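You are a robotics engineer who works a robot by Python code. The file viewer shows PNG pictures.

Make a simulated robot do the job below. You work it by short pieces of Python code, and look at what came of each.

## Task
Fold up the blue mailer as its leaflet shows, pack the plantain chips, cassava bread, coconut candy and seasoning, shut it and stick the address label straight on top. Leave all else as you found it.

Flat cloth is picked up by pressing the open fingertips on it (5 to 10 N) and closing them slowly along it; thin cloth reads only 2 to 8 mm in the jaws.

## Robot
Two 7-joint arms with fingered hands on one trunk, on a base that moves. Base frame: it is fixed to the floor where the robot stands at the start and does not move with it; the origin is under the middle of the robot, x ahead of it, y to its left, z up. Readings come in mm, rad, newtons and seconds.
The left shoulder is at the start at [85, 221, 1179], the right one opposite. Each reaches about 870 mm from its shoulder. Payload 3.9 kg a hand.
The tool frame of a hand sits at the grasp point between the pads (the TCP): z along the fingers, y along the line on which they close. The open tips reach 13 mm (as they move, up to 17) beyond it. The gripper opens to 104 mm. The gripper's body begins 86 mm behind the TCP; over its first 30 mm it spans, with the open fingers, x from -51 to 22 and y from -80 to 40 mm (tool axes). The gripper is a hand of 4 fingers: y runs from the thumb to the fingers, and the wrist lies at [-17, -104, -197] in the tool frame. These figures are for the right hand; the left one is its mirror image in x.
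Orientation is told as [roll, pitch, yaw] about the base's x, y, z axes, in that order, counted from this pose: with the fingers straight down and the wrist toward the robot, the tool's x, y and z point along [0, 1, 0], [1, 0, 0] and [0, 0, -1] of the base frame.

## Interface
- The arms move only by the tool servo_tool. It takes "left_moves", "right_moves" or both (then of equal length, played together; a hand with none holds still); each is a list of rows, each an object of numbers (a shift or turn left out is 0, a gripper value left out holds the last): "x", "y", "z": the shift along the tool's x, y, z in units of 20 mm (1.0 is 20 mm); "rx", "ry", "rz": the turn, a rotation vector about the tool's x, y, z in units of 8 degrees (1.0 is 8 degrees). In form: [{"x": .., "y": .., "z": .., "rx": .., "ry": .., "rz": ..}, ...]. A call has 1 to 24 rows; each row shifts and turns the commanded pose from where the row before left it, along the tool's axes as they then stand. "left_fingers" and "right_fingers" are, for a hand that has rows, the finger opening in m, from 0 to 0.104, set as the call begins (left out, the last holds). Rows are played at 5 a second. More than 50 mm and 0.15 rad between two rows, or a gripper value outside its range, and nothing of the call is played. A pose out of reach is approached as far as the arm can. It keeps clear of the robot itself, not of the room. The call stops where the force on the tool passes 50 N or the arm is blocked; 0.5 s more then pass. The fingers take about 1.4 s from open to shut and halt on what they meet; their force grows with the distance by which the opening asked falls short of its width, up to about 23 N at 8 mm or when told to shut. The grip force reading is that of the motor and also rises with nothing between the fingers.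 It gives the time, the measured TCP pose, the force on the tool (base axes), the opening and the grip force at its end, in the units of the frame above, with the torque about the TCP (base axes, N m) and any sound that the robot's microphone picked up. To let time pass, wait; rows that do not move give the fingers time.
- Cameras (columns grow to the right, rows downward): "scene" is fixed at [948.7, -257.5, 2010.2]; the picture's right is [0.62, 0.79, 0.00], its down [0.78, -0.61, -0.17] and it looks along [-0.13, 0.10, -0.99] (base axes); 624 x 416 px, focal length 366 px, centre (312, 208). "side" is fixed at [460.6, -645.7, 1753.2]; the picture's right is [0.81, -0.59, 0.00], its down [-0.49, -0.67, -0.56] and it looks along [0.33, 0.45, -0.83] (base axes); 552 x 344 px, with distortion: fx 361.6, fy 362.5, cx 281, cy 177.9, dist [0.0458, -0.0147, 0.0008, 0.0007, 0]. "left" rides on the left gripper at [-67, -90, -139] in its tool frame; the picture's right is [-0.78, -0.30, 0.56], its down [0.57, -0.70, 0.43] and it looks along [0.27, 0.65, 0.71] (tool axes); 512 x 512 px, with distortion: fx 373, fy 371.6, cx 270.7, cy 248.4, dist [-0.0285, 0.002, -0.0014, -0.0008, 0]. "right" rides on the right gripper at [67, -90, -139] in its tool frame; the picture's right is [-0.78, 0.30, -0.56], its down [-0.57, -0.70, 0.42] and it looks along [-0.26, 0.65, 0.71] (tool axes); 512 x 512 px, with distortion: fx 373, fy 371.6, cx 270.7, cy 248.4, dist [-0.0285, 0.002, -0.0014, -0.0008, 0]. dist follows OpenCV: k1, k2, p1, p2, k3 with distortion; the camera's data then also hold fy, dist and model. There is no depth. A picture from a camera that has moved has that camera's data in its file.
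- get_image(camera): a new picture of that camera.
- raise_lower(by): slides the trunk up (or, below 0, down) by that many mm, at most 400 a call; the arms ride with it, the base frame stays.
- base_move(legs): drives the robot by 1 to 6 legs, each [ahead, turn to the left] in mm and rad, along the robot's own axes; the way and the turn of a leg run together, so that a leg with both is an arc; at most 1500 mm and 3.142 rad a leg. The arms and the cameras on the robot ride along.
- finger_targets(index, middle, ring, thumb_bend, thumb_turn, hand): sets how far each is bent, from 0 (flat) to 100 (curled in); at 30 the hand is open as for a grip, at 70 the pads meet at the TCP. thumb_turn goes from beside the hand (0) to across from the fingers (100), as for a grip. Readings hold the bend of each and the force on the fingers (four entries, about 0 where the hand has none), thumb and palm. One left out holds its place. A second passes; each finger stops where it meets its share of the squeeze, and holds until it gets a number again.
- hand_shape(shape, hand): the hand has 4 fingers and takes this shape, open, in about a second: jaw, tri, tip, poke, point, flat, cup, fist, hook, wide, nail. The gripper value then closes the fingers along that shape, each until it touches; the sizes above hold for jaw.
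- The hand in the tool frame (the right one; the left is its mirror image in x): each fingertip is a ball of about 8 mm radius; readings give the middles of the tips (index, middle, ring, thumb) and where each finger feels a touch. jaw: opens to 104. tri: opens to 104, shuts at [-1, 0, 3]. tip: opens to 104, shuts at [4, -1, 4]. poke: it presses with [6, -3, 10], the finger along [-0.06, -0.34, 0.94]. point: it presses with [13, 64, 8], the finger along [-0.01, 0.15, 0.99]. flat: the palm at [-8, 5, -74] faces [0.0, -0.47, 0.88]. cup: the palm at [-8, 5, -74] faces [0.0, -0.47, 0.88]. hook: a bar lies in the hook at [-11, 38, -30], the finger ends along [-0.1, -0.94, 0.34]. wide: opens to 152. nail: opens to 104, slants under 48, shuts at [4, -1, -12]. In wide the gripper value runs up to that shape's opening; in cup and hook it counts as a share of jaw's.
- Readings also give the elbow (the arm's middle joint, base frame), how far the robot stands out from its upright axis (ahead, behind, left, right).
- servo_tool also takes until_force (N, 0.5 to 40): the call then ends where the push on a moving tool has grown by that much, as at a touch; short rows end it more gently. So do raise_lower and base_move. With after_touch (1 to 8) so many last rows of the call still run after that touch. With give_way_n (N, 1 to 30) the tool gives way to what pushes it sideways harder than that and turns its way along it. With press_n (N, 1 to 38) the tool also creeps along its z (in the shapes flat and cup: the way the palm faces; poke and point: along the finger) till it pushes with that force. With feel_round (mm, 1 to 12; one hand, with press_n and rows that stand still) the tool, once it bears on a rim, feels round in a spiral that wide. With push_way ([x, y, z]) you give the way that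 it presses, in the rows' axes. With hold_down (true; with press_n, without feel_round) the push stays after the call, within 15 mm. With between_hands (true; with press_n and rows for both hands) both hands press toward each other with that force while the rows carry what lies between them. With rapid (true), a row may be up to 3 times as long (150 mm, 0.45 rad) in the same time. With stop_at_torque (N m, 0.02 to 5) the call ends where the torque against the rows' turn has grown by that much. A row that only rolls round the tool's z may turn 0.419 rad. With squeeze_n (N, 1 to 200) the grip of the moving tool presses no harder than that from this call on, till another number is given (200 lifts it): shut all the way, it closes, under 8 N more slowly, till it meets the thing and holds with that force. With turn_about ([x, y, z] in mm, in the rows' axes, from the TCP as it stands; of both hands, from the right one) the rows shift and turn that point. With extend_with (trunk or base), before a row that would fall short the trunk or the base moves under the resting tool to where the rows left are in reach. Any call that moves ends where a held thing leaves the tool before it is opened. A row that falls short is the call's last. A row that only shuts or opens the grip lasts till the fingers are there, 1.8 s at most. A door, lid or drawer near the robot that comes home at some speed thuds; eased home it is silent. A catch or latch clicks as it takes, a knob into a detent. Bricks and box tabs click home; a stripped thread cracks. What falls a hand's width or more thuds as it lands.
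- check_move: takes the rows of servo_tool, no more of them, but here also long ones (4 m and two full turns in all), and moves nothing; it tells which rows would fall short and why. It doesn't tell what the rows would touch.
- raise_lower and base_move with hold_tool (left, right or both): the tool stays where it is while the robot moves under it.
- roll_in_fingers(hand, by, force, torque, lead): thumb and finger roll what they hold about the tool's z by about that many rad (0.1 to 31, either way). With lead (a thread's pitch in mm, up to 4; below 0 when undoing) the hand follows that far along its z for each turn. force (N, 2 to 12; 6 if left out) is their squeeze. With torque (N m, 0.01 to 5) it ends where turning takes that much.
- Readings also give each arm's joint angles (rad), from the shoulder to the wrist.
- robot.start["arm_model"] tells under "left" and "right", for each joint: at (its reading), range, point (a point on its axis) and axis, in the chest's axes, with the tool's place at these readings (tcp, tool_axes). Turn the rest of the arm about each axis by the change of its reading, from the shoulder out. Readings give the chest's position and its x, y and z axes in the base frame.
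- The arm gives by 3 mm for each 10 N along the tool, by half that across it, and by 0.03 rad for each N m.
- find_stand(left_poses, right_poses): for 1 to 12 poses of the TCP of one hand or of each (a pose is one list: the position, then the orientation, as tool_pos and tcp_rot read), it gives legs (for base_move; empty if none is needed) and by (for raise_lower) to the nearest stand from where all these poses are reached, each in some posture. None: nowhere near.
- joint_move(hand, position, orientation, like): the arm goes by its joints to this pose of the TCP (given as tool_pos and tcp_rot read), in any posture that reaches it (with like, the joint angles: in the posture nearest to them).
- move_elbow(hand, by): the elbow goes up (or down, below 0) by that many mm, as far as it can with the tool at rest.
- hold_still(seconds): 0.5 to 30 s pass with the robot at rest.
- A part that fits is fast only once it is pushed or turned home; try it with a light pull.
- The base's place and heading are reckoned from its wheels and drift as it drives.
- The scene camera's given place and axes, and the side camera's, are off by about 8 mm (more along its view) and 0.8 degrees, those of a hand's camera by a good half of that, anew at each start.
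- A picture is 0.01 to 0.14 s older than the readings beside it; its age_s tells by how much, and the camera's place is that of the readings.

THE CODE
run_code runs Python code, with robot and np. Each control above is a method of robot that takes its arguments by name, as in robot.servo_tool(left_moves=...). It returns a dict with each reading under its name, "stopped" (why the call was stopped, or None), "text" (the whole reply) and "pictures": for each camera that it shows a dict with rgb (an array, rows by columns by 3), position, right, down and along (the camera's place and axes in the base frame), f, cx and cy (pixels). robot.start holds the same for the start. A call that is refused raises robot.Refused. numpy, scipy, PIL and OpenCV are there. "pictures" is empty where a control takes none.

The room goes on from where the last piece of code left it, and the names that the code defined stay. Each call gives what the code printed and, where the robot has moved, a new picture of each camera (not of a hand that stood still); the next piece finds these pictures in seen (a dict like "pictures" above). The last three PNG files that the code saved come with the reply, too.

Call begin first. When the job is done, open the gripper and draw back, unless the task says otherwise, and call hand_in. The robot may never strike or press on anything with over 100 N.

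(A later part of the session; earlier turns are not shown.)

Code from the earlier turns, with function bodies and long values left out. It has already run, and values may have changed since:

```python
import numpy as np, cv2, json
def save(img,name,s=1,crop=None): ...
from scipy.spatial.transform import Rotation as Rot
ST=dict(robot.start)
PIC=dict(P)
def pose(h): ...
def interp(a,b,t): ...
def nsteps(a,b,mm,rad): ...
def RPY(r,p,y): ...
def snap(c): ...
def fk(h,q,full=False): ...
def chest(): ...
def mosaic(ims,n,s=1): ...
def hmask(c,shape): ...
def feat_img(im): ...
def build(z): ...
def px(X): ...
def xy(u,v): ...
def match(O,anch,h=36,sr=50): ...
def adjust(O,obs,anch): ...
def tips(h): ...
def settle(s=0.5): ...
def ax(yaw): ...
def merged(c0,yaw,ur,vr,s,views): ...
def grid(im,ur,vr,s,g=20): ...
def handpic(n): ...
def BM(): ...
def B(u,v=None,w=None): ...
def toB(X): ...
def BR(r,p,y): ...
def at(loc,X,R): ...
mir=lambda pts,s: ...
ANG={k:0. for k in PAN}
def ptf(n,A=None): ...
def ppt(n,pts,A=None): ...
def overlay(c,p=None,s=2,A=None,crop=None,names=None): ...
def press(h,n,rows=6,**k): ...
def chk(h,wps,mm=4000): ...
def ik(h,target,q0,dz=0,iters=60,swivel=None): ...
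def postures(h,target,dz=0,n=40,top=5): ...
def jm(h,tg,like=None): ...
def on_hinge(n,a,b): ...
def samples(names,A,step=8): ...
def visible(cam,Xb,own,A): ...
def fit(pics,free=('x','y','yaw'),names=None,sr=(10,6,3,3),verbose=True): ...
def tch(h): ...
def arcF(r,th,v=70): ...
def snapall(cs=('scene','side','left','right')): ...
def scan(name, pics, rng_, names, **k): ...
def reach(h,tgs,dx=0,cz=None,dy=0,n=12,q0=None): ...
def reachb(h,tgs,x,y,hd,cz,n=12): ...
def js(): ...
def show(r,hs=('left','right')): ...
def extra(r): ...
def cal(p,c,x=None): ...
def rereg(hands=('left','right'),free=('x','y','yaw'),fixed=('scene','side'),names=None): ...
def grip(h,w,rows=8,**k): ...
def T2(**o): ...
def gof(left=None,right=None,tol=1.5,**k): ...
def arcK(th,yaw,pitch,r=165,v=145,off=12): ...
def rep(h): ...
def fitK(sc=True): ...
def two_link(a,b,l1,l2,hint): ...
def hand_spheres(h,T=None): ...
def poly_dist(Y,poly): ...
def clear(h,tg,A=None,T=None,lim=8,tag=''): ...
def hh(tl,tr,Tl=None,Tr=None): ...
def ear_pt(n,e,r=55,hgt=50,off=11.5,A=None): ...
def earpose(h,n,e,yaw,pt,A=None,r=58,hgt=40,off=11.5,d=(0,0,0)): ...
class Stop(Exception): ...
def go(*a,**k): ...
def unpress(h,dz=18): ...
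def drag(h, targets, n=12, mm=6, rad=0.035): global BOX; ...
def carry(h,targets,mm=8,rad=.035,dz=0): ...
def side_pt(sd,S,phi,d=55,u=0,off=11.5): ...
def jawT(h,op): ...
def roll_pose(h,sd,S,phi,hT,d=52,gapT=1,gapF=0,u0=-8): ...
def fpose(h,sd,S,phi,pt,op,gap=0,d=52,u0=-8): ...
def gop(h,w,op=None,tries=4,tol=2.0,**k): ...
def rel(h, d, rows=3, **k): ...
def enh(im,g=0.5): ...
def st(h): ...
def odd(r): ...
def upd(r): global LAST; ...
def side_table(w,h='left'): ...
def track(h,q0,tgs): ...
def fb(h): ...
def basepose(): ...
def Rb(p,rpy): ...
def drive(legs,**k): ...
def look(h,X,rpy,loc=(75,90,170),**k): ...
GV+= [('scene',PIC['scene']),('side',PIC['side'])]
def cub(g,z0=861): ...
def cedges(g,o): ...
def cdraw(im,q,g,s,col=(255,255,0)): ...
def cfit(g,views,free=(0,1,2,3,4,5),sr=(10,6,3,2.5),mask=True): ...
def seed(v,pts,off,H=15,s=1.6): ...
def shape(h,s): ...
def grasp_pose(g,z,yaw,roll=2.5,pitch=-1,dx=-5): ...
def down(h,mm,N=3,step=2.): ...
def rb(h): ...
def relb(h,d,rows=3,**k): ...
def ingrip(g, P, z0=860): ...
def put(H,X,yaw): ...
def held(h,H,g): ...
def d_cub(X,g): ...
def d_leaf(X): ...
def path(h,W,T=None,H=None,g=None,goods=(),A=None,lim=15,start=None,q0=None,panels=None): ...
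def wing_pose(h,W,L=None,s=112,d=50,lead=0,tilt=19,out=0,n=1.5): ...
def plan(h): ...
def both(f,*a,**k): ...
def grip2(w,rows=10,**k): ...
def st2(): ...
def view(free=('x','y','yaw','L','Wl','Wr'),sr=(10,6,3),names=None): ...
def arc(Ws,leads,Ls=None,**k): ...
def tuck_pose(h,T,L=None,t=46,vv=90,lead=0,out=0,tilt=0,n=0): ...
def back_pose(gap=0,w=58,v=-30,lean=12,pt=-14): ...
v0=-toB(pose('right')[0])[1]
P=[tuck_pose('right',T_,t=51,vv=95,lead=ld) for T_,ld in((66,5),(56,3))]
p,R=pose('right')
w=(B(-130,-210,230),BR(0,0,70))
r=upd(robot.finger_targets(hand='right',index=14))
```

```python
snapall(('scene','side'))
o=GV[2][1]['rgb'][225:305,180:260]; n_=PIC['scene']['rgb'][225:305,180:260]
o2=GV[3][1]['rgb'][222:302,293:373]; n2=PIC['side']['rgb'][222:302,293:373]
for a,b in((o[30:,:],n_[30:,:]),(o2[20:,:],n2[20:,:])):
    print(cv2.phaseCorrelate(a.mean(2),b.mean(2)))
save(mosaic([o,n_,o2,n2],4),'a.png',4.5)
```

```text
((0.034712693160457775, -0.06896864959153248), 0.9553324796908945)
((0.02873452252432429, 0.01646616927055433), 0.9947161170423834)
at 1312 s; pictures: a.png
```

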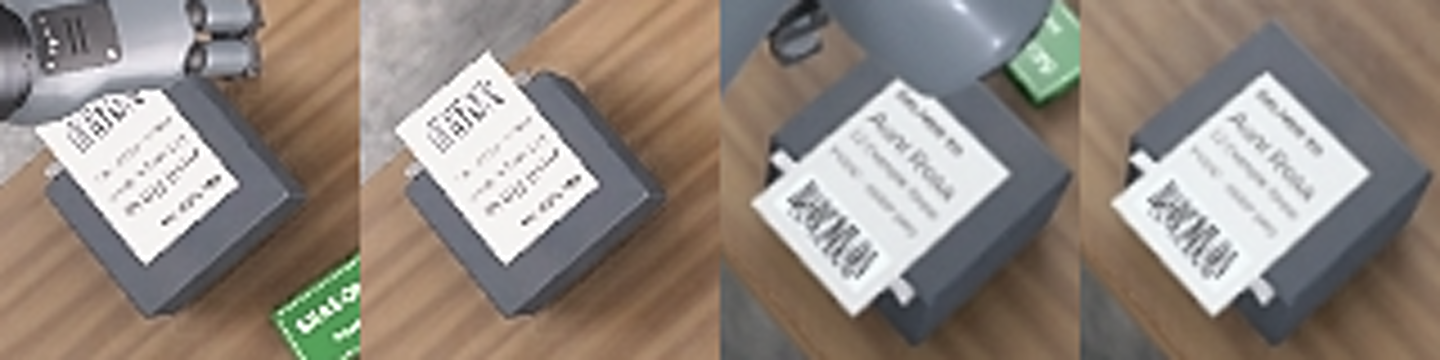

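```python
fit(['left','right','side','scene'],free=('x','y','yaw','L','T'),sr=(8,4,3))
IT=np.array(ST['right_fingertips'][0],float)
def push_pose(T,L,t=52,v=-55,gap=0,pt=-18,follow=.9,tw=0):
    A={**ANG,'T':T,'L':L}; X=ppt('T',[[324+t,v,-(3+8.5+gap)]],A)[0]; th=L+T
    R=Rot.from_euler('y',-(th-90)*follow,degrees=True).as_matrix()@RPY(0,pt,90+tw)
    return at(IT,B(X),BM()@R)
SEQ=[(49,42.5),(60,44),(70,45),(80,47),(90,50),(100,54),(106,58),(106,62),(105,67)]
P=[push_pose(49,42.5,gap=35),push_pose(49,42.5,gap=8)]
path('right',P,lim=25)
q=np.array(ST['right_joint angles']); cur=pose('right')
for w in P+[push_pose(*s) for s in SEQ]:
    k=nsteps(cur,w,15,.08)
    for j in range(k): q,e,el,m=ik('right',interp(cur,w,(j+1)/k),q)
    print('e%.3f m%.2f'%(e,m),q.round(1),el.round(),'wrist',(w[0]+w[1]@[-17,-104,-197]).round()); cur=w
for s in SEQ: clear('right',push_pose(*s),A={'T':s[0],'L':s[1]},lim=14,tag=str(s))
chk('right',P+[push_pose(*s) for s in SEQ])
```

```text
fit {'x': 776.0, 'y': -6.3, 'yaw': -3.0, 'L': 41.9, 'T': 48.6} n [('left', 67), ('right', 303), ('side', 287), ('scene', 373)] med 0.5
  -> [ 708. -131. 1076.] m0.00 elb [ 496. -456. 1450.] 
  -> [ 709. -131. 1049.] m0.00 elb [ 517. -440. 1453.] T:idxT=5
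e0.000 m0.00 [-1.2  2.4  0.6  2.1  0.3  0.6  0.9] [ 496. -456. 1450.] wrist [ 713. -291. 1231.]
e0.000 m0.00 [-1.2  2.5  0.5  2.1  0.5  0.6  0.6] [ 517. -440. 1453.] wrist [ 713. -291. 1204.]
e0.000 m0.00 [-1.2  2.5  0.5  2.1  0.6  0.6  0.6] [ 524. -434. 1454.] wrist [ 714. -291. 1196.]
e0.000 m0.00 [-1.2  2.5  0.5  2.2  0.9  0.4  0.1] [ 515. -442. 1452.] wrist [ 685. -290. 1185.]
e0.000 m0.00 [-1.2  2.5  0.5  2.3  1.3  0.4 -0.4] [ 514. -442. 1452.] wrist [ 663. -289. 1172.]
e0.000 m0.00 [-1.2  2.5  0.5  2.4  1.7  0.5 -0.9] [ 528. -430. 1454.] wrist [ 640. -288. 1152.]
e0.055 m0.00 [-1.2  2.6  0.5  2.4  1.8  0.7 -1.3] [ 538. -421. 1455.] wrist [ 617. -286. 1125.]
e0.167 m0.00 [-1.2  2.6  0.4  2.4  1.9  0.7 -1.5] [ 537. -421. 1455.] wrist [ 597. -285. 1091.]
e0.259 m0.00 [-1.2  2.6  0.4  2.5  1.9  0.8 -1.7] [ 537. -422. 1455.] wrist [ 585. -285. 1062.]
e0.316 m0.00 [-1.2  2.6  0.4  2.5  1.9  0.8 -1.7] [ 537. -422. 1454.] wrist [ 578. -284. 1045.]
e0.383 m0.00 [-1.2  2.6  0.4  2.5  1.9  0.8 -1.7] [ 536. -423. 1454.] wrist [ 571. -284. 1024.]
(49, 42.5) T:idxT=-1 T:idx2=9
(60, 44) T:idxT=0 T:idx2=9
(70, 45) T:idxT=-1 T:idx2=9
(80, 47) T:idxT=-1 T:idx2=9 T:midT=14
(90, 50) T:idxT=-1 T:idx2=9 T:midT=13
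(100, 54) T:idxT=0 T:idx2=9 T:midT=13 T:ringT=13
(106, 58) T:idxT=-1 T:idx2=9 T:midT=12 T:ringT=12 L:ringT=14
(106, 62) T:idxT=-1 T:idx2=9 T:midT=12 T:ringT=12 L:ringT=13
(105, 67) T:idxT=-1 F:idxT=2 F:idx2=6 T:idx2=9 T:ringT=11 T:midT=12 L:ringT=13
every row is in reach
right fingertips at the last pose, as now bent (base frame): [[692.0, -57.0, 961.0], [684.0, -36.0, 990.0], [689.0, -45.0, 1018.0], [656.0, -89.0, 943.0]]
at 1312 s; pictures: scene, side
```

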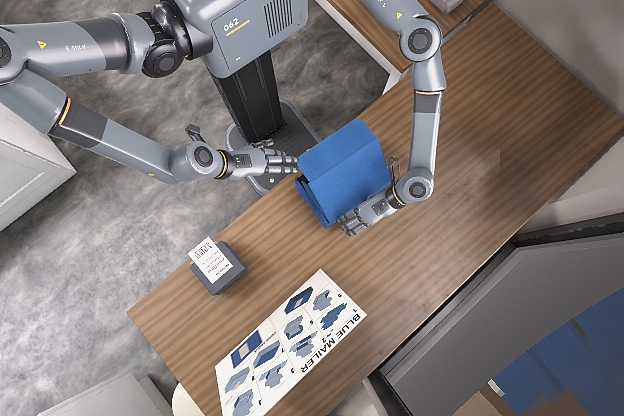

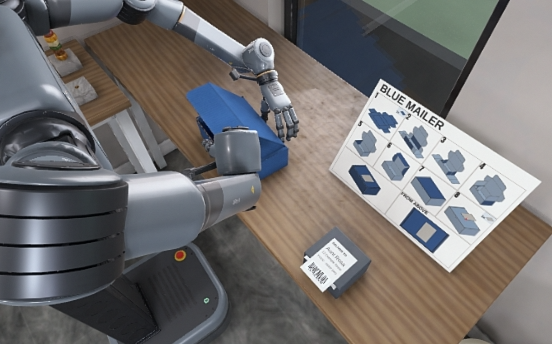

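```python
gof(right=push_pose(49,42,gap=35),mm=15,rad=.1)
r=upd(robot.move_elbow(hand='right',by=-150)); extra(r); print(r.get('stopped')); st2(); print(ST['right_elbow'],ST['chest position'])
q=np.array(ST['right_joint angles']); cur=pose('right')
for w in [push_pose(*s) for s in SEQ]:
    k=nsteps(cur,w,15,.08)
    for j in range(k): q,e,el,m=ik('right',interp(cur,w,(j+1)/k),q)
    print('e%.3f m%.2f'%(e,m),q.round(1),el.round()); cur=w
chk('right',[push_pose(*s) for s in SEQ])
view(free=('x','y','yaw','L','T'),sr=(8,4,3))
```

```text
R box [ -60.8 -128.6  212.3] rpy [ -1.  -18.2  90.2] F [-1.0, -0.1, -0.6] w 36.7 ff [0.0, 0.0, 0.0, 0.1, 0.0, 0.1] elb [497, -452, 1454] q [-1.1, 2.4, 0.5, 2.1, 0.3, 0.6, 0.8]
  + right hand out of reach, approached as far as the arm can : row 1
None
   l tcp [ 98.3 -31.2  57.8] Fbox [ 0.5 -0.2 -0.1] tq [-0.  -0.   0.1] w 94.3 ff [0.5, 0.0, 0.0, 0.0, 0.1, 0.0] q [1.3, 0.5, -2.0, 0.9, -0.0, 0.9, 1.4]
   r tcp [ -60.5 -128.4  212.4] Fbox [-0.1  0.3  0. ] tq [ 0.  0. -0.] w 36.7 ff [0.0, 0.1, 0.0, 0.1, 0.1, 0.0] q [-1.1, 2.4, 0.5, 2.1, 0.3, 0.6, 0.8]
[497.4, -452.0, 1454.4] [308.0, -8.3, 1328.7]
e0.000 m0.00 [-1.2  2.5  0.5  2.1  0.6  0.6  0.6] [ 525. -434. 1454.]
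e0.000 m0.00 [-1.2  2.5  0.5  2.2  0.9  0.4  0.1] [ 516. -442. 1453.]
e0.000 m0.00 [-1.2  2.5  0.5  2.3  1.3  0.4 -0.5] [ 516. -442. 1453.]
e0.000 m0.00 [-1.2  2.5  0.5  2.4  1.7  0.5 -1. ] [ 529. -430. 1455.]
e0.057 m0.00 [-1.2  2.6  0.5  2.4  1.8  0.7 -1.3] [ 539. -421. 1456.]
e0.169 m0.00 [-1.2  2.6  0.4  2.4  1.9  0.7 -1.5] [ 538. -422. 1456.]
e0.261 m0.00 [-1.2  2.6  0.4  2.5  1.9  0.8 -1.7] [ 538. -423. 1455.]
e0.318 m0.00 [-1.2  2.6  0.4  2.5  1.9  0.8 -1.7] [ 538. -423. 1455.]
e0.386 m0.00 [-1.2  2.6  0.4  2.5  1.9  0.8 -1.8] [ 537. -423. 1455.]
right hand would fall short: row 5, 6, 7, 8, 9 (row 5: joint 1, 2 at its end (1 is at the shoulder); short by 7.0 mm and 0.105 rad; another posture of the arm reaches the last pose; with extend_with the robot looks for a place from which the rows are in reach)
right fingertips at the last pose, as now bent (base frame): [[691.0, -57.0, 959.0], [683.0, -36.0, 989.0], [688.0, -45.0, 1016.0], [656.0, -90.0, 942.0]]
fit {'x': 776.2, 'y': -6.1, 'yaw': -2.7, 'L': 41.5, 'T': 52.9} n [('left', 58), ('right', 311), ('side', 133), ('scene', 332)] med 0.49
at 1317 s; pictures: scene, right, side, a.png
```

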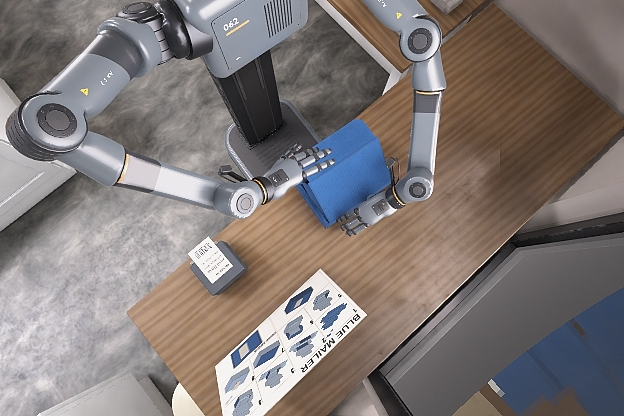

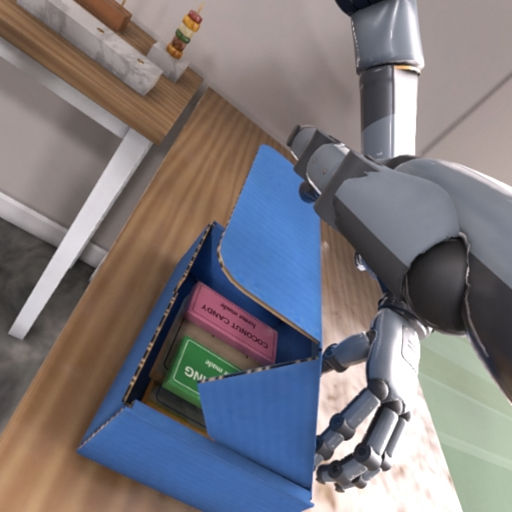

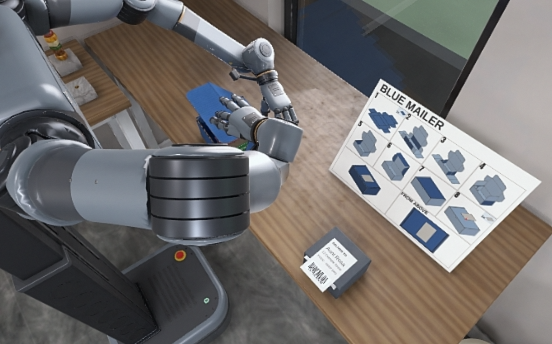

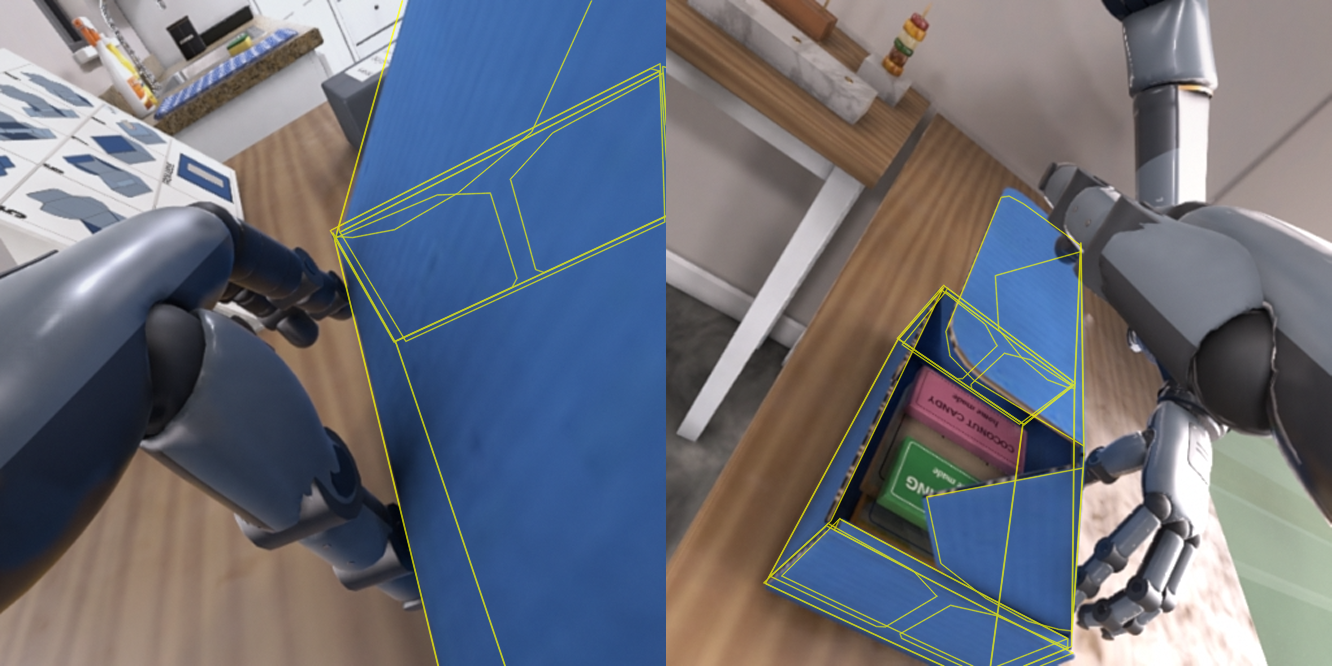

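```python
ANG['T']=49
for seed_ in ([0.6,1.0,-0.8,1.9,1.3,-0.7,-0.5],[0.6,1.0,-0.8,1.9,-1.5,0.6,2.0],[0.2,1.3,-0.8,1.9,-0.5,0.3,1.0],[0.3,0.8,-1.0,1.6,0.2,0.6,0.8]):
    q=np.array(seed_); q,e,el,m=ik('right',push_pose(49,42,gap=35),q); print('seed',q.round(2),el.round(),round(e,3)); cur=push_pose(49,42,gap=35); out=[]
    for w in [push_pose(*s) for s in SEQ]:
        k=nsteps(cur,w,15,.08)
        for j in range(k): q,e,el,m=ik('right',interp(cur,w,(j+1)/k),q)
        out.append('%.2f%s'%(m,'!' if e>.01 else '')); cur=w
    print('    ',out,q.round(1),el.round())
```

```text
seed [ 0.3  1.4 -0.5  2.3  2.  -0.8 -0.9] [ 446. -512. 1283.] 0.0
     ['0.22', '0.14', '0.08', '0.05', '0.06', '0.11', '0.17', '0.21', '0.26'] [-0.1  1.2 -0.9  2.3  0.9  0.3 -1.6] [ 357. -495. 1205.]
seed [ 0.3  1.3 -0.6  2.  -1.   0.9  1.8] [ 448. -505. 1254.] 0.0
     ['0.56', '0.49', '0.45', '0.42', '0.42', '0.46', '0.52', '0.55', '0.60'] [-0.5  0.5 -0.3  1.9 -1.1  0.6 -0.1] [ 247. -362. 1098.]
seed [ 0.7  1.5 -1.2  2.1 -0.6  0.7  1.6] [ 470. -510. 1332.] 0.0
     ['0.49', '0.42', '0.37', '0.34', '0.35', '0.41', '0.47', '0.51', '0.57'] [-0.5  0.7 -0.5  1.9 -0.8  0.5 -0.3] [ 265. -405. 1119.]
seed [ 1.   1.6 -1.5  2.1 -0.5  0.6  1.4] [ 479. -506. 1360.] 0.0
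     ['0.46', '0.38', '0.32', '0.28', '0.30', '0.36', '0.43', '0.48', '0.53'] [-0.4  0.8 -0.5  2.  -0.6  0.4 -0.4] [ 277. -425. 1131.]
at 1317 s; pictures: none, as the robot has not moved
```

```python
w0=push_pose(49,42,gap=35); w1=(w0[0]+[0,-90,70],w0[1])
go(right=w1,mm=20,verbose=False); settle()
qa=np.array(ST['right_joint angles']); qb,e,el,m=ik('right',w1,[0.3,1.3,-0.6,2.0,-1.0,0.9,1.8]); print(qa.round(2),qb.round(2),e)
c,C=chest(); dev=[]
for t in np.linspace(0,1,9):
    p,R=fk('right',qa+(qb-qa)*t)[:2]; X=c+C@p; dev.append(X-w1[0]); print((X-w1[0]).round(),((C@R)@IT+X).round())
dev=np.array(dev)
if dev[:,2].min()>-45 and np.linalg.norm(dev,axis=1).max()<130:
    jm('right',w1,like=qb); gof(right=w0,mm=15); chk('right',[push_pose(*s) for s in SEQ]); st2()
```

```text
[-0.6  2.1  0.2  2.  -0.   0.9  1.1] [ 0.1  1.6 -0.3  2.  -0.7  1.1  1.6] 6.05525441531781e-05
[-0. -0.  1.] [ 697. -148. 1181.]
[ -1. -11.   8.] [ 697. -158. 1187.]
[ -1. -19.  12.] [ 697. -166. 1191.]
[ -2. -24.  13.] [ 697. -171. 1193.]
[ -3. -25.  13.] [ 696. -172. 1193.]
[ -3. -24.  11.] [ 696. -171. 1192.]
[ -3. -19.   8.] [ 696. -166. 1189.]
[ -2. -11.   4.] [ 696. -158. 1185.]
[-0.  0.  0.] [ 697. -147. 1180.]
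R box [ -56.1 -218.1  283.6] rpy [ -1.  -17.7  90. ] F [0.0, -0.6, -0.1] w 36.7 ff [0.1, 0.0, 0.1, 0.0, 0.1, 0.1] elb [400, -522, 1326] q [0.1, 1.6, -0.3, 2.0, -0.6, 1.1, 1.6]
[0.077, 1.614, -0.295, 1.981, -0.632, 1.061, 1.637] [400.1, -522.2, 1326.5]
R box [ -61.1 -128.1  212.1] rpy [ -0.6 -18.2  90.5] F [-0.5, 0.2, -0.6] w 36.7 ff [0.1, 0.1, 0.0, 0.0, 0.0, 0.0] elb [450, -505, 1259] q [0.3, 1.3, -0.7, 2.0, -0.9, 0.9, 1.8]
every row is in reach
right fingertips at the last pose, as now bent (base frame): [[693.0, -58.0, 960.0], [685.0, -37.0, 990.0], [690.0, -47.0, 1017.0], [657.0, -91.0, 942.0]]
   l tcp [ 98.  -32.   57.9] Fbox [0.5 0.  0. ] tq [-0.  0.  0.] w 93.6 ff [0.4, 0.0, 0.0, 0.1, 0.1, 0.1] q [1.3, 0.5, -1.9, 0.9, -0.0, 0.9, 1.4]
   r tcp [ -61.  -128.2  212.1] Fbox [ 0.3  0.4 -0.2] tq [0. 0. 0.] w 36.7 ff [0.0, 0.1, 0.0, 0.0, 0.0, 0.0] q [0.3, 1.3, -0.7, 2.0, -0.9, 0.9, 1.8]
at 1325 s; pictures: scene, side
```

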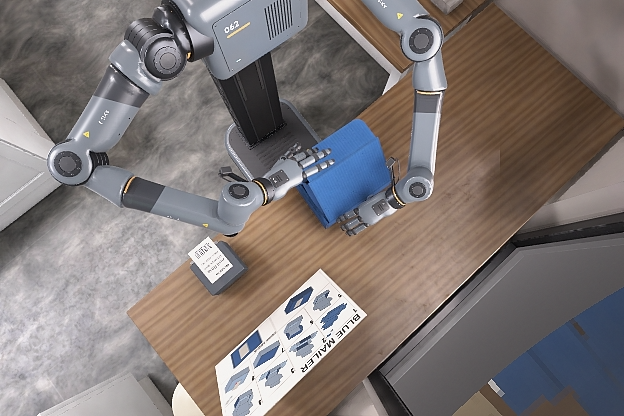

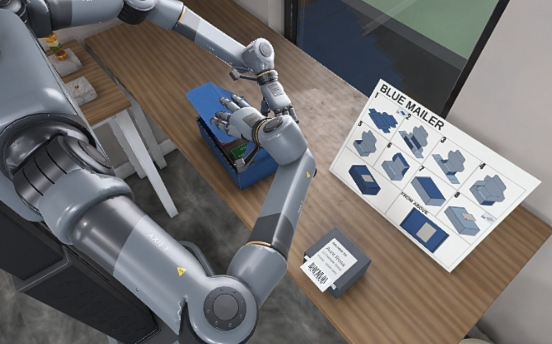

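```python
def tpos():
    settle(); t=toB(tips('right'))[0]; c=tch('right'); print('  idx tip',t.round(1),'touch',None if not c or c[0] is None else c[0].round(1),'Fbox',fb('right'),'ff',ST['right_finger forces'],'| left',fb('left'),ST['left_finger forces'])
gof(right=push_pose(49,42,t=54,gap=4),mm=8,until_force=2); tpos()
r=go(right=[push_pose(T_,L_,t=54) for T_,L_ in((52,42),(60,43),(70,44.5))],mm=4,rad=.05,soft=True,verbose=False); extra(r); tpos()
r=go(right=[push_pose(T_,L_,t=54) for T_,L_ in((76,45),(82,46))],mm=4,rad=.05,soft=True,verbose=False); extra(r); tpos()
ANG.update(T=76,L=47); view(free=('x','y','yaw','L','T'),sr=(16,10,5,3))
```

```text
R box [ -63.  -127.   181.2] rpy [ -1.3 -18.4  90.5] F [-0.4, 0.1, -1.0] w 36.7 ff [0.0, 0.0, 0.1, 0.1, 0.1, 0.1] elb [450, -502, 1239] q [0.3, 1.3, -0.7, 2.0, -1.0, 0.9, 1.8]
  idx tip [-79.4 -54.1 214.9] touch None Fbox [-0.1  0.1  0. ] ff [0.1, 0.0, 0.1, 0.0, 0.0, 0.1] | left [ 0.3 -0.1  0.2] [0.4, 0.0, 0.1, 0.0, 0.1, 0.0]
  idx tip [-80.9 -50.3 189.8] touch [-79.5 -50.3 183.9] Fbox [-0.4 -0.   1.5] ff [1.4, 0.1, 0.0, 0.1, 0.0, 0.1] | left [ 0.8 -0.2 -0. ] [0.5, 0.0, 0.0, 0.0, 0.1, 0.0]
  idx tip [-88.8 -50.9 176.4] touch [-85.6 -50.2 169.2] Fbox [-2.  -0.7  1.9] ff [2.3, 0.0, 0.0, 0.0, 0.0, 0.0] | left [ 0.6 -0.4  0.2] [1.0, 0.0, 0.0, 0.0, 0.0, 0.1]
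fit {'x': 775.7, 'y': -7.2, 'yaw': -2.8, 'L': 48.5, 'T': 61.9} n [('left', 65), ('right', 324), ('side', 285), ('scene', 357)] med 0.51
at 1335 s; pictures: scene, right, side, a.png
```

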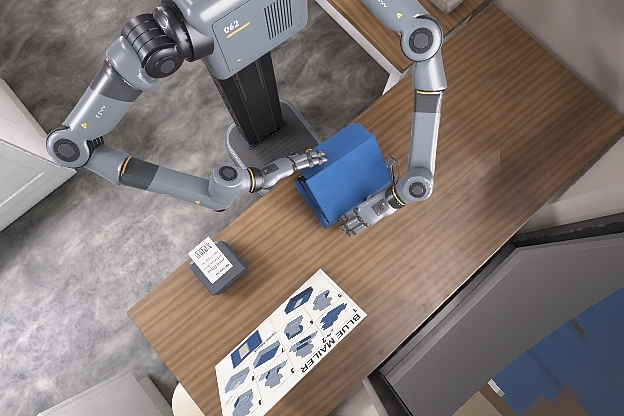

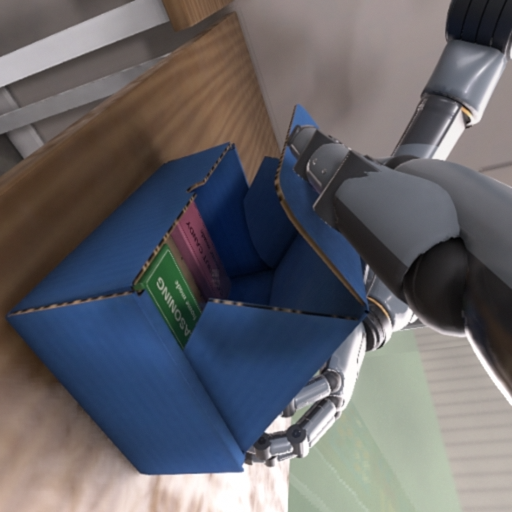

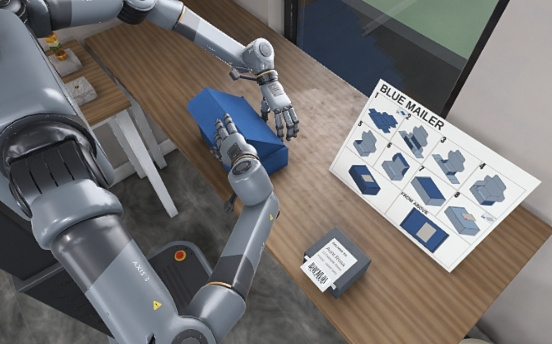

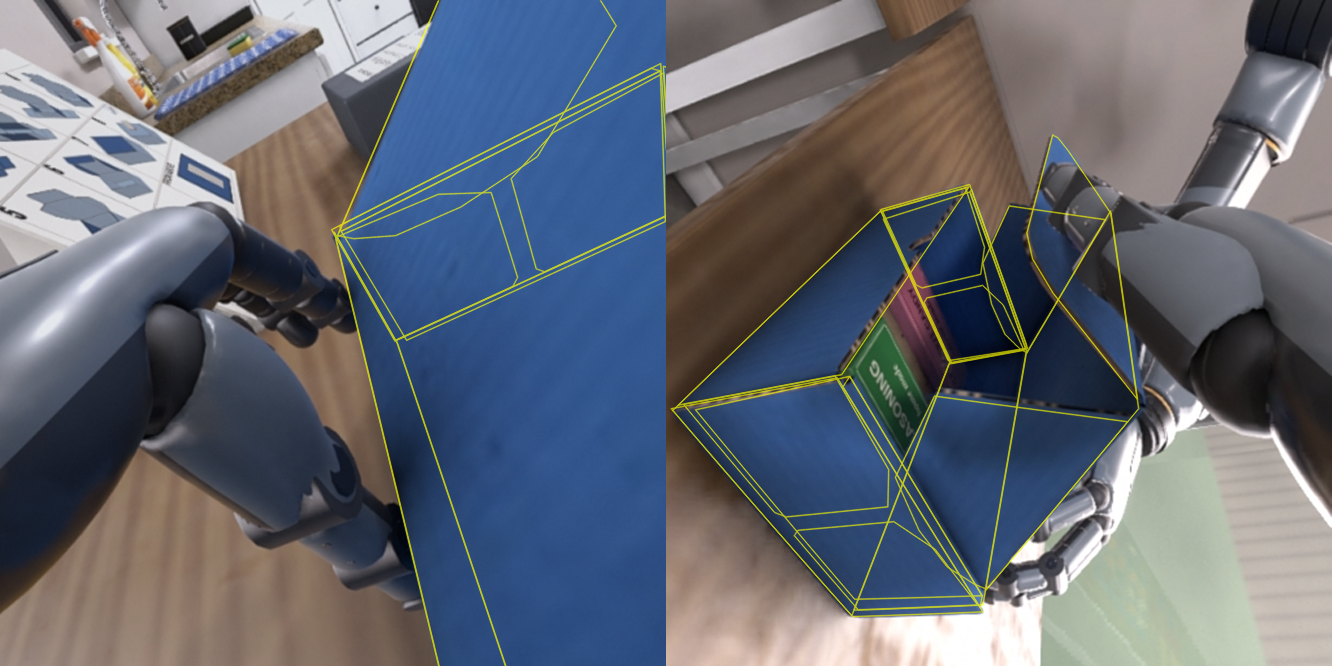

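```python
print(ST['right_bend'],ST['right_fingertips'])
def contact_t():
    tip=toB(tips('right'))[0]; R,t=ptf('T'); y=(tip-t)@R; return y-[324,0,0]
print('tip in tuck frame',contact_t().round(1))
def push_pose(T,L,t=52,v=-52,gap=0,pt=-18,over=10,tw=0,tip=None):
    A={**ANG,'T':T,'L':L}; X=ppt('T',[[324+t,v,-(3+7.5+gap)]],A)[0]; th=L+T
    R=Rot.from_euler('y',-min(th-90+over,80),degrees=True).as_matrix()@RPY(0,pt,90+tw)
    return at(np.array(ST['right_fingertips'][0],float) if tip is None else tip,B(X),BM()@R)
t0=contact_t()[0]
for T_,L_ in((68,48),(74,48),(80,48)):
    r=go(right=push_pose(T_,L_,t=t0),mm=3,rad=.05,soft=True,verbose=False); extra(r); tpos(); print('    bend',ST['right_bend'])
ANG.update(T=74,L=50); view(free=('x','y','yaw','L','T'),sr=(16,10,5,3)); print('tip in tuck frame',contact_t().round(1))
```

```text
[7.0, 0.0, 0.0, 70.0, 2.0] [[15.6, 86.8, -15.7], [-11.7, 104.4, -18.6], [-38.9, 97.0, -24.2], [40.4, 56.1, -46.0]]
tip in tuck frame [ 52.3 -50.   -7.3]
  idx tip [-87.3 -51.9 172.7] touch [-85.6 -50.5 167.9] Fbox [-1.9  0.3  2.3] ff [2.7, 0.1, 0.1, 0.0, 0.1, 0.0] | left [ 1.4  0.  -0.3] [0.9, 0.0, 0.1, 0.0, 0.0, 0.1]
    bend [6.0, 0.0, 0.0, 70.0, 2.0]
  idx tip [-85.2 -51.8 173.3] touch [-82.5 -51.8 168. ] Fbox [-2.9 -0.2  2.1] ff [3.1, 0.1, 0.0, 0.0, 0.0, 0.0] | left [ 1.2 -0.4  0.2] [1.0, 0.0, 0.0, 0.1, 0.0, 0.1]
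    bend [6.0, 0.0, 0.0, 70.0, 2.0]
  idx tip [-83.2 -50.  163.4] touch [-80.3 -50.4 158.7] Fbox [-2.8 -0.4  2.8] ff [3.8, 0.0, 0.1, 0.0, 0.1, 0.0] | left [ 1.1  0.2 -0.6] [1.0, 0.1, 0.0, 0.1, 0.0, 0.1]
    bend [6.0, 0.0, 0.0, 70.0, 2.0]
fit {'x': 775.8, 'y': -5.5, 'yaw': -2.6, 'L': 49.2, 'T': 75.6} n [('left', 69), ('right', 304), ('side', 304), ('scene', 347)] med 0.49
tip in tuck frame [ 50.6 -51.4  -7.2]
at 1341 s; pictures: scene, right, side, a.png
```

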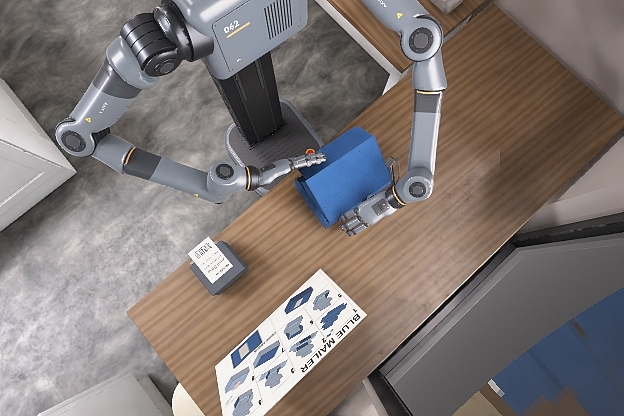

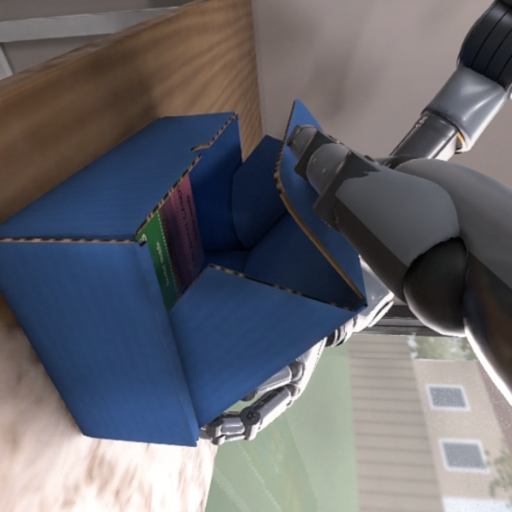

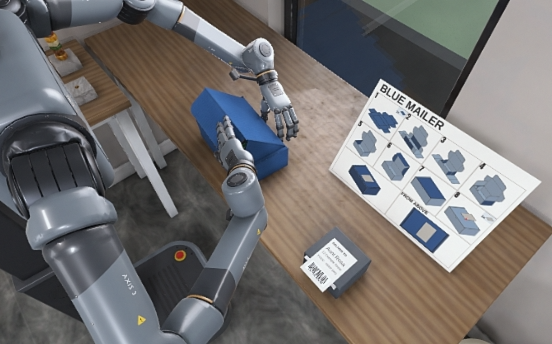

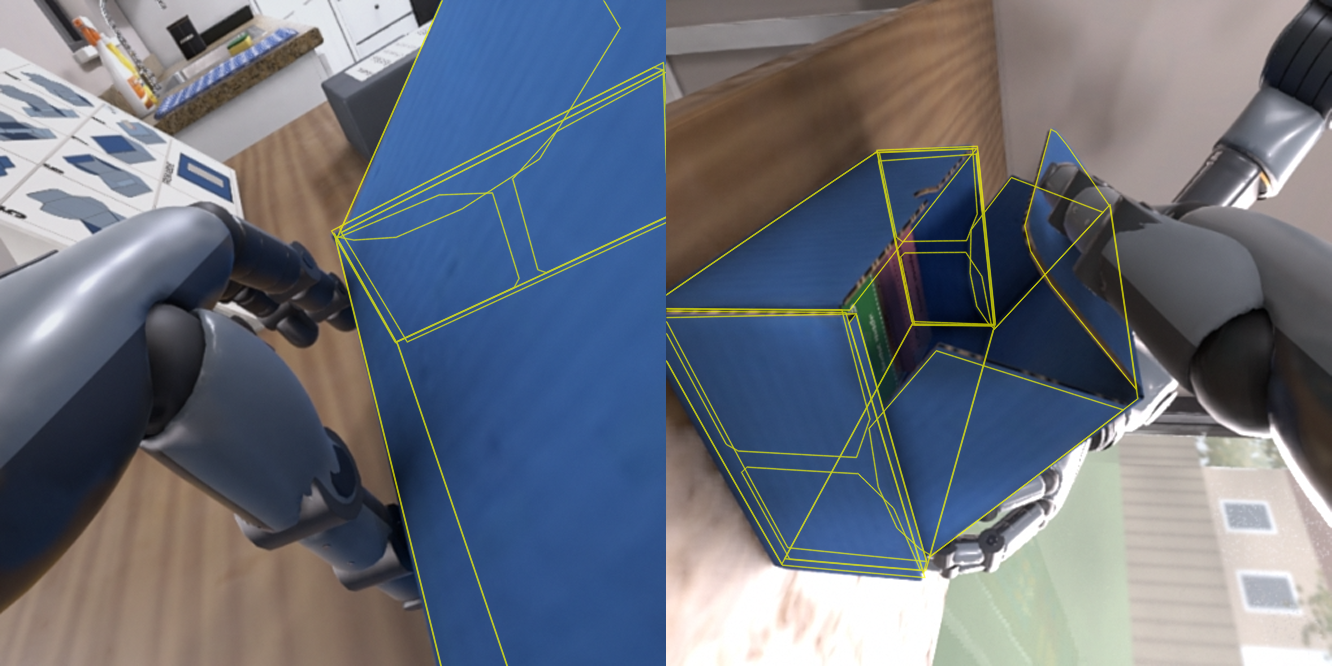

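```python
for T_,L_ in((83,50),(90,51),(96,53),(101,55)):
    r=go(right=push_pose(T_,L_,t=51,gap=-3),mm=3,rad=.05,soft=True,verbose=False); extra(r); tpos()
    if r.get('stopped') or np.abs(fb('right')).max()>10: break
ANG.update(T=T_,L=L_); view(free=('x','y','yaw','L','T'),sr=(16,10,5,3)); print('tip in tuck frame',contact_t().round(1),'tuck tip',ppt('T',[[400.5,0]]).round(1))
```

```text
idx tip [-82.  -50.7 156.3] touch [-78.3 -51.5 152.1] Fbox [-2.7  0.3  2.2] ff [3.6, 0.0, 0.0, 0.0, 0.0, 0.0] | left [ 1.4  0.1 -0.3] [1.1, 0.0, 0.0, 0.0, 0.1, 0.0]
  idx tip [-78.4 -54.1 146.5] touch [-74.8 -53.8 143.1] Fbox [-2.5  1.9  2.4] ff [3.5, 0.1, 0.1, 0.0, 0.1, 0.0] | left [ 1.3 -0.1 -0.5] [1.6, 0.0, 0.1, 0.0, 0.0, 0.0]
  idx tip [-75.7 -54.2 138.7] touch [-71.1 -53.4 135.5] Fbox [-2.9 -1.1  2.5] ff [3.3, 0.0, 0.0, 0.1, 0.0, 0.1] | left [ 2.1 -0.2  0.3] [1.8, 0.0, 0.0, 0.0, 0.0, 0.0]
  idx tip [-75.3 -52.9 129.9] touch [-69.9 -52.9 127.5] Fbox [-2.6 -0.8  1.9] ff [2.8, 0.0, 0.0, 0.1, 0.0, 0.0] | left [ 1.7 -0.1  0.8] [1.8, 0.0, 0.0, 0.0, 0.1, 0.0]
fit {'x': 776.1, 'y': -6.4, 'yaw': -2.5, 'L': 55.2, 'T': 99.5} n [('left', 65), ('right', 259), ('side', 336), ('scene', 351)] med 0.48
tip in tuck frame [ 51.2 -51.8  -6.4] tuck tip [[-80.8   0.  104.2]]
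at 1350 s; pictures: scene, right, side, a.png
```

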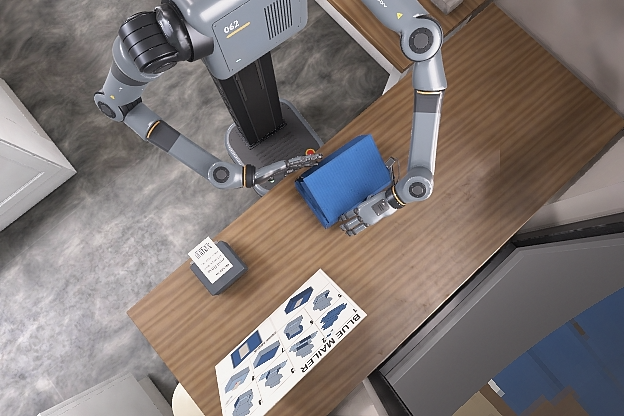

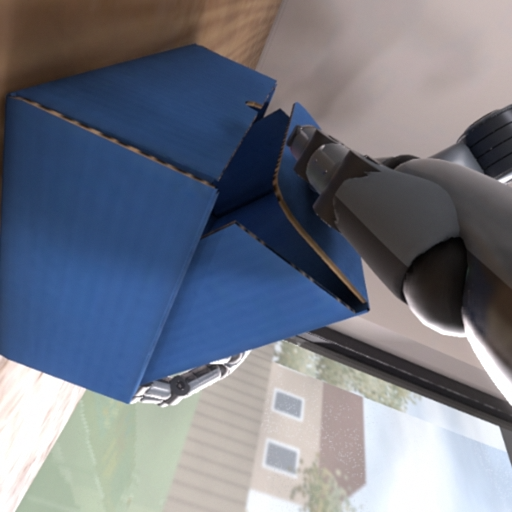

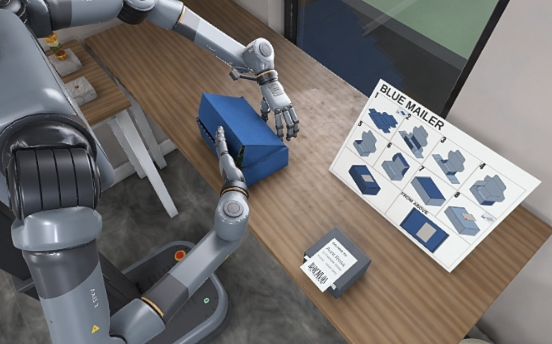

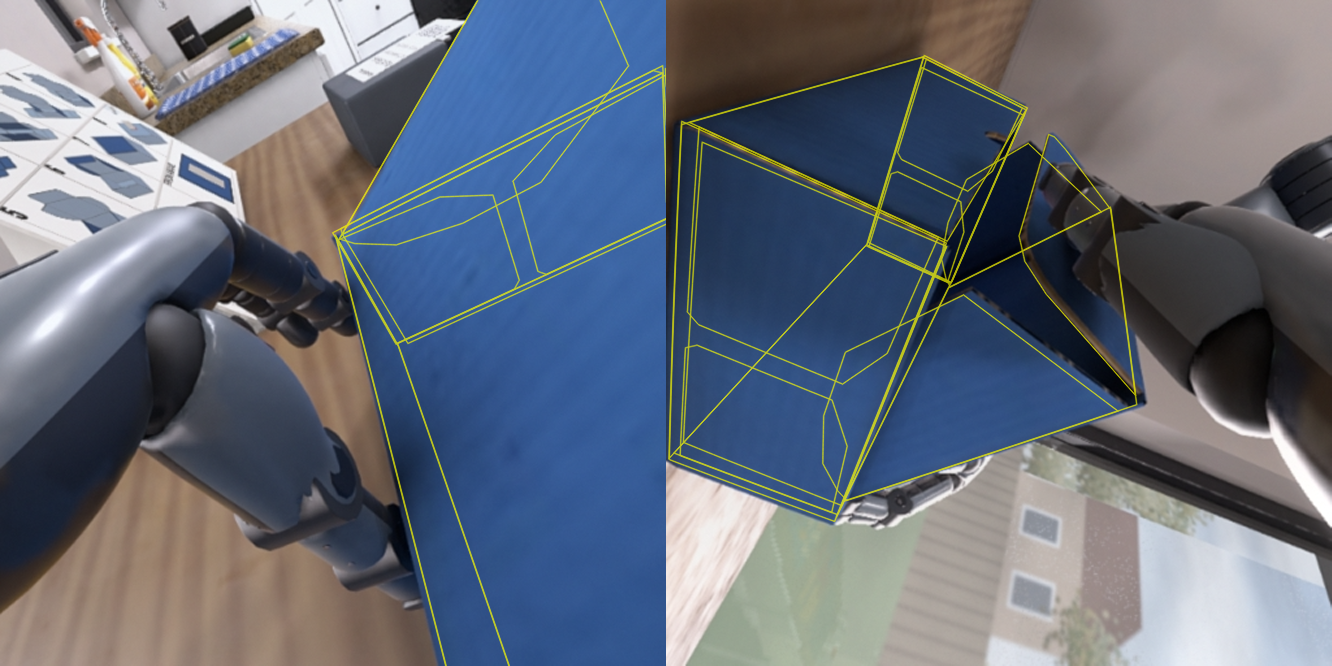

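```python
for T_,L_ in((104.5,57.5),(107,60)):
    r=go(right=push_pose(T_,L_,t=51,gap=-3.5),mm=3,rad=.05,soft=True,verbose=False); extra(r); tpos()
    if r.get('stopped') or np.abs(fb('right')).max()>10: break
ANG.update(T=T_-1,L=L_); view(free=('x','y','yaw','L','T'),sr=(10,5,3)); print('tip in tuck frame',contact_t().round(1),'tuck tip',ppt('T',[[400.5,0]]).round(1))
save(PIC['side'],'b.png',6,(175,80,300,200))
```

```text
idx tip [-76.6 -50.9 121.6] touch [-71.2 -51.3 119.4] Fbox [-2.5 -0.7  2.1] ff [3.1, 0.0, 0.0, 0.0, 0.0, 0.0] | left [1.9 0.2 0.4] [1.9, 0.0, 0.0, 0.1, 0.0, 0.0]
  idx tip [-72.3 -51.6 113.7] touch [-66.5 -51.7 111. ] Fbox [-2.9 -0.6  2.4] ff [3.2, 0.0, 0.1, 0.1, 0.0, 0.0] | left [ 1.7  0.3 -0.1] [2.0, 0.1, 0.0, 0.0, 0.0, 0.0]
fit {'x': 776.9, 'y': -7.0, 'yaw': -2.7, 'L': 60.1, 'T': 108.0} n [('left', 74), ('right', 222), ('side', 339), ('scene', 379)] med 0.5
tip in tuck frame [ 50.5 -51.4  -7.4] tuck tip [[-71.1   0.   86.8]]
at 1353 s; pictures: scene, right, side, a.png, b.png
```

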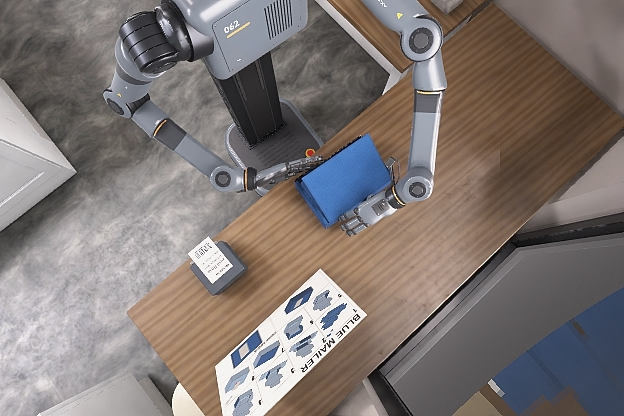

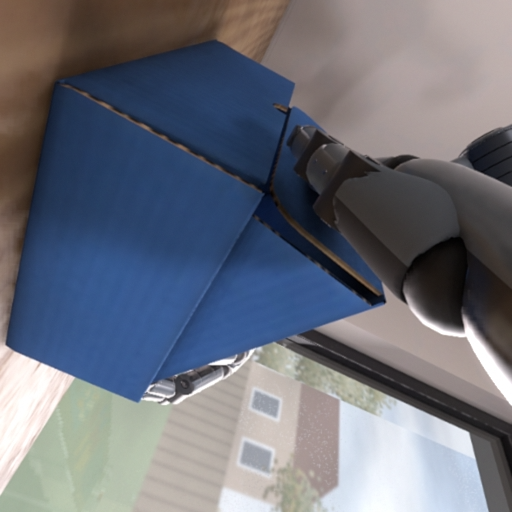

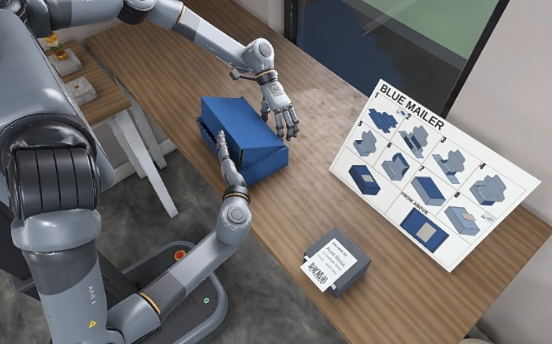

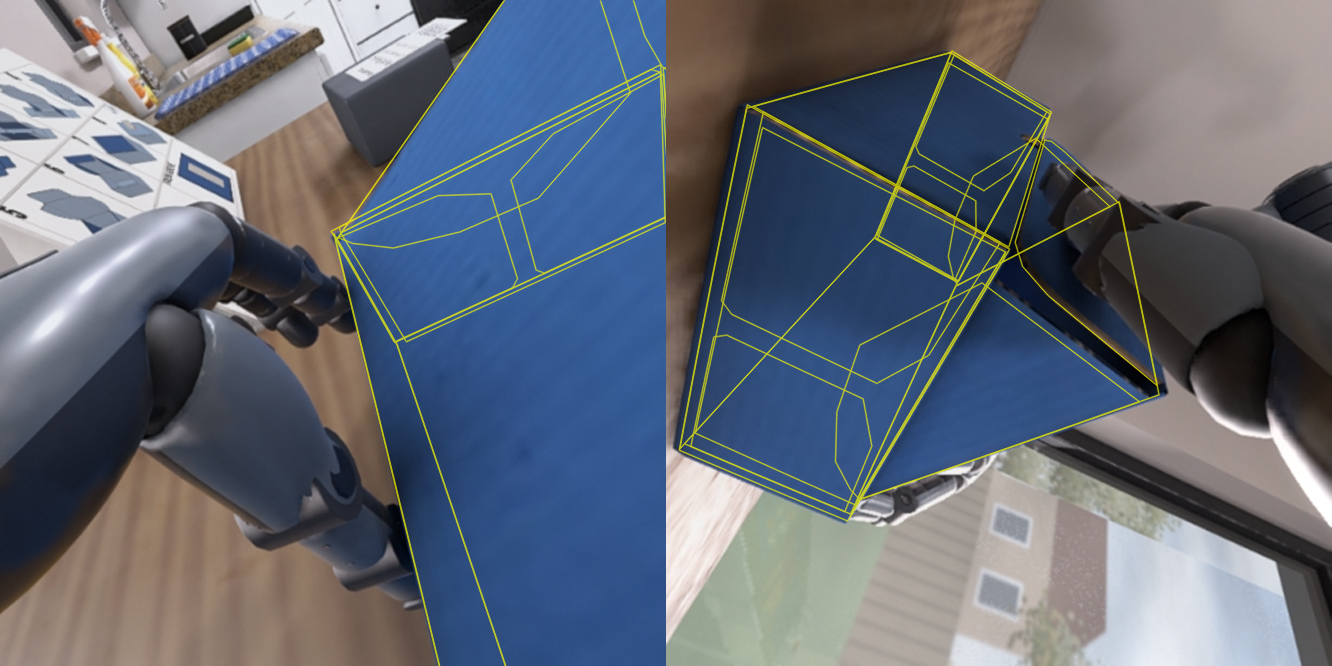

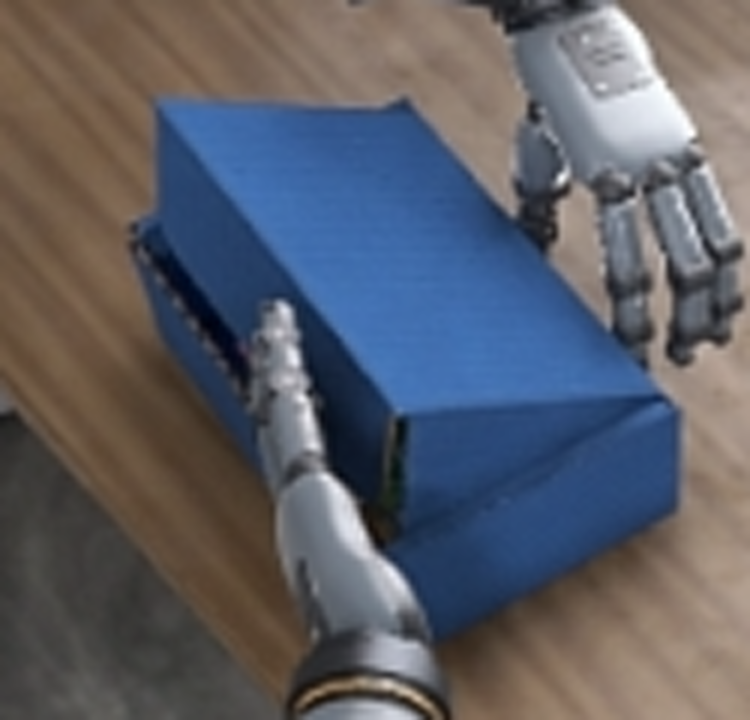

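```python
for T_,L_ in((105.5,63),(104,65.5),(103,67.5)):
    r=go(right=push_pose(T_,L_,t=50.5,gap=-3.2),mm=3,rad=.05,soft=True,verbose=False); extra(r); tpos()
    if r.get('stopped') or np.abs(fb('right')).max()>8: break
ANG.update(T=T_,L=L_); view(free=('x','y','yaw','L','T'),sr=(10,5,3)); print('tip in tuck frame',contact_t().round(1),'tuck tip',ppt('T',[[400.5,0]]).round(1))
save(PIC['side'],'b.png',6,(175,80,300,200))
```

```text
idx tip [-77.4 -51.9 107.5] touch [-71.4 -51.9 105.1] Fbox [-1.9  0.4  1.4] ff [2.2, 0.0, 0.1, 0.0, 0.0, 0.0] | left [ 1.1  0.3 -0.1] [1.6, 0.0, 0.0, 0.1, 0.0, 0.1]
  idx tip [-76.3 -52.5  98.6] touch [-71.9 -53.4  96.2] Fbox [-1.9  0.3  1.3] ff [2.0, 0.1, 0.0, 0.1, 0.0, 0.0] | left [ 2.1 -0.5  0.1] [1.7, 0.0, 0.0, 0.0, 0.1, 0.0]
  idx tip [-79.6 -54.   94.7] touch [-73.2 -54.3  92.9] Fbox [-1.4  0.1  0.9] ff [1.4, 0.0, 0.0, 0.1, 0.0, 0.0] | left [ 1.3 -0.7  0.4] [1.5, 0.1, 0.1, 0.0, 0.0, 0.0]
fit {'x': 777.0, 'y': -5.6, 'yaw': -2.7, 'L': 60.8, 'T': 106.8} n [('left', 73), ('right', 151), ('side', 365), ('scene', 346)] med 0.5
tip in tuck frame [ 68.9 -55.4  -8.7] tuck tip [[-72.8   0.   85.4]]
at 1359 s; pictures: scene, right, side, a.png, b.png
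```

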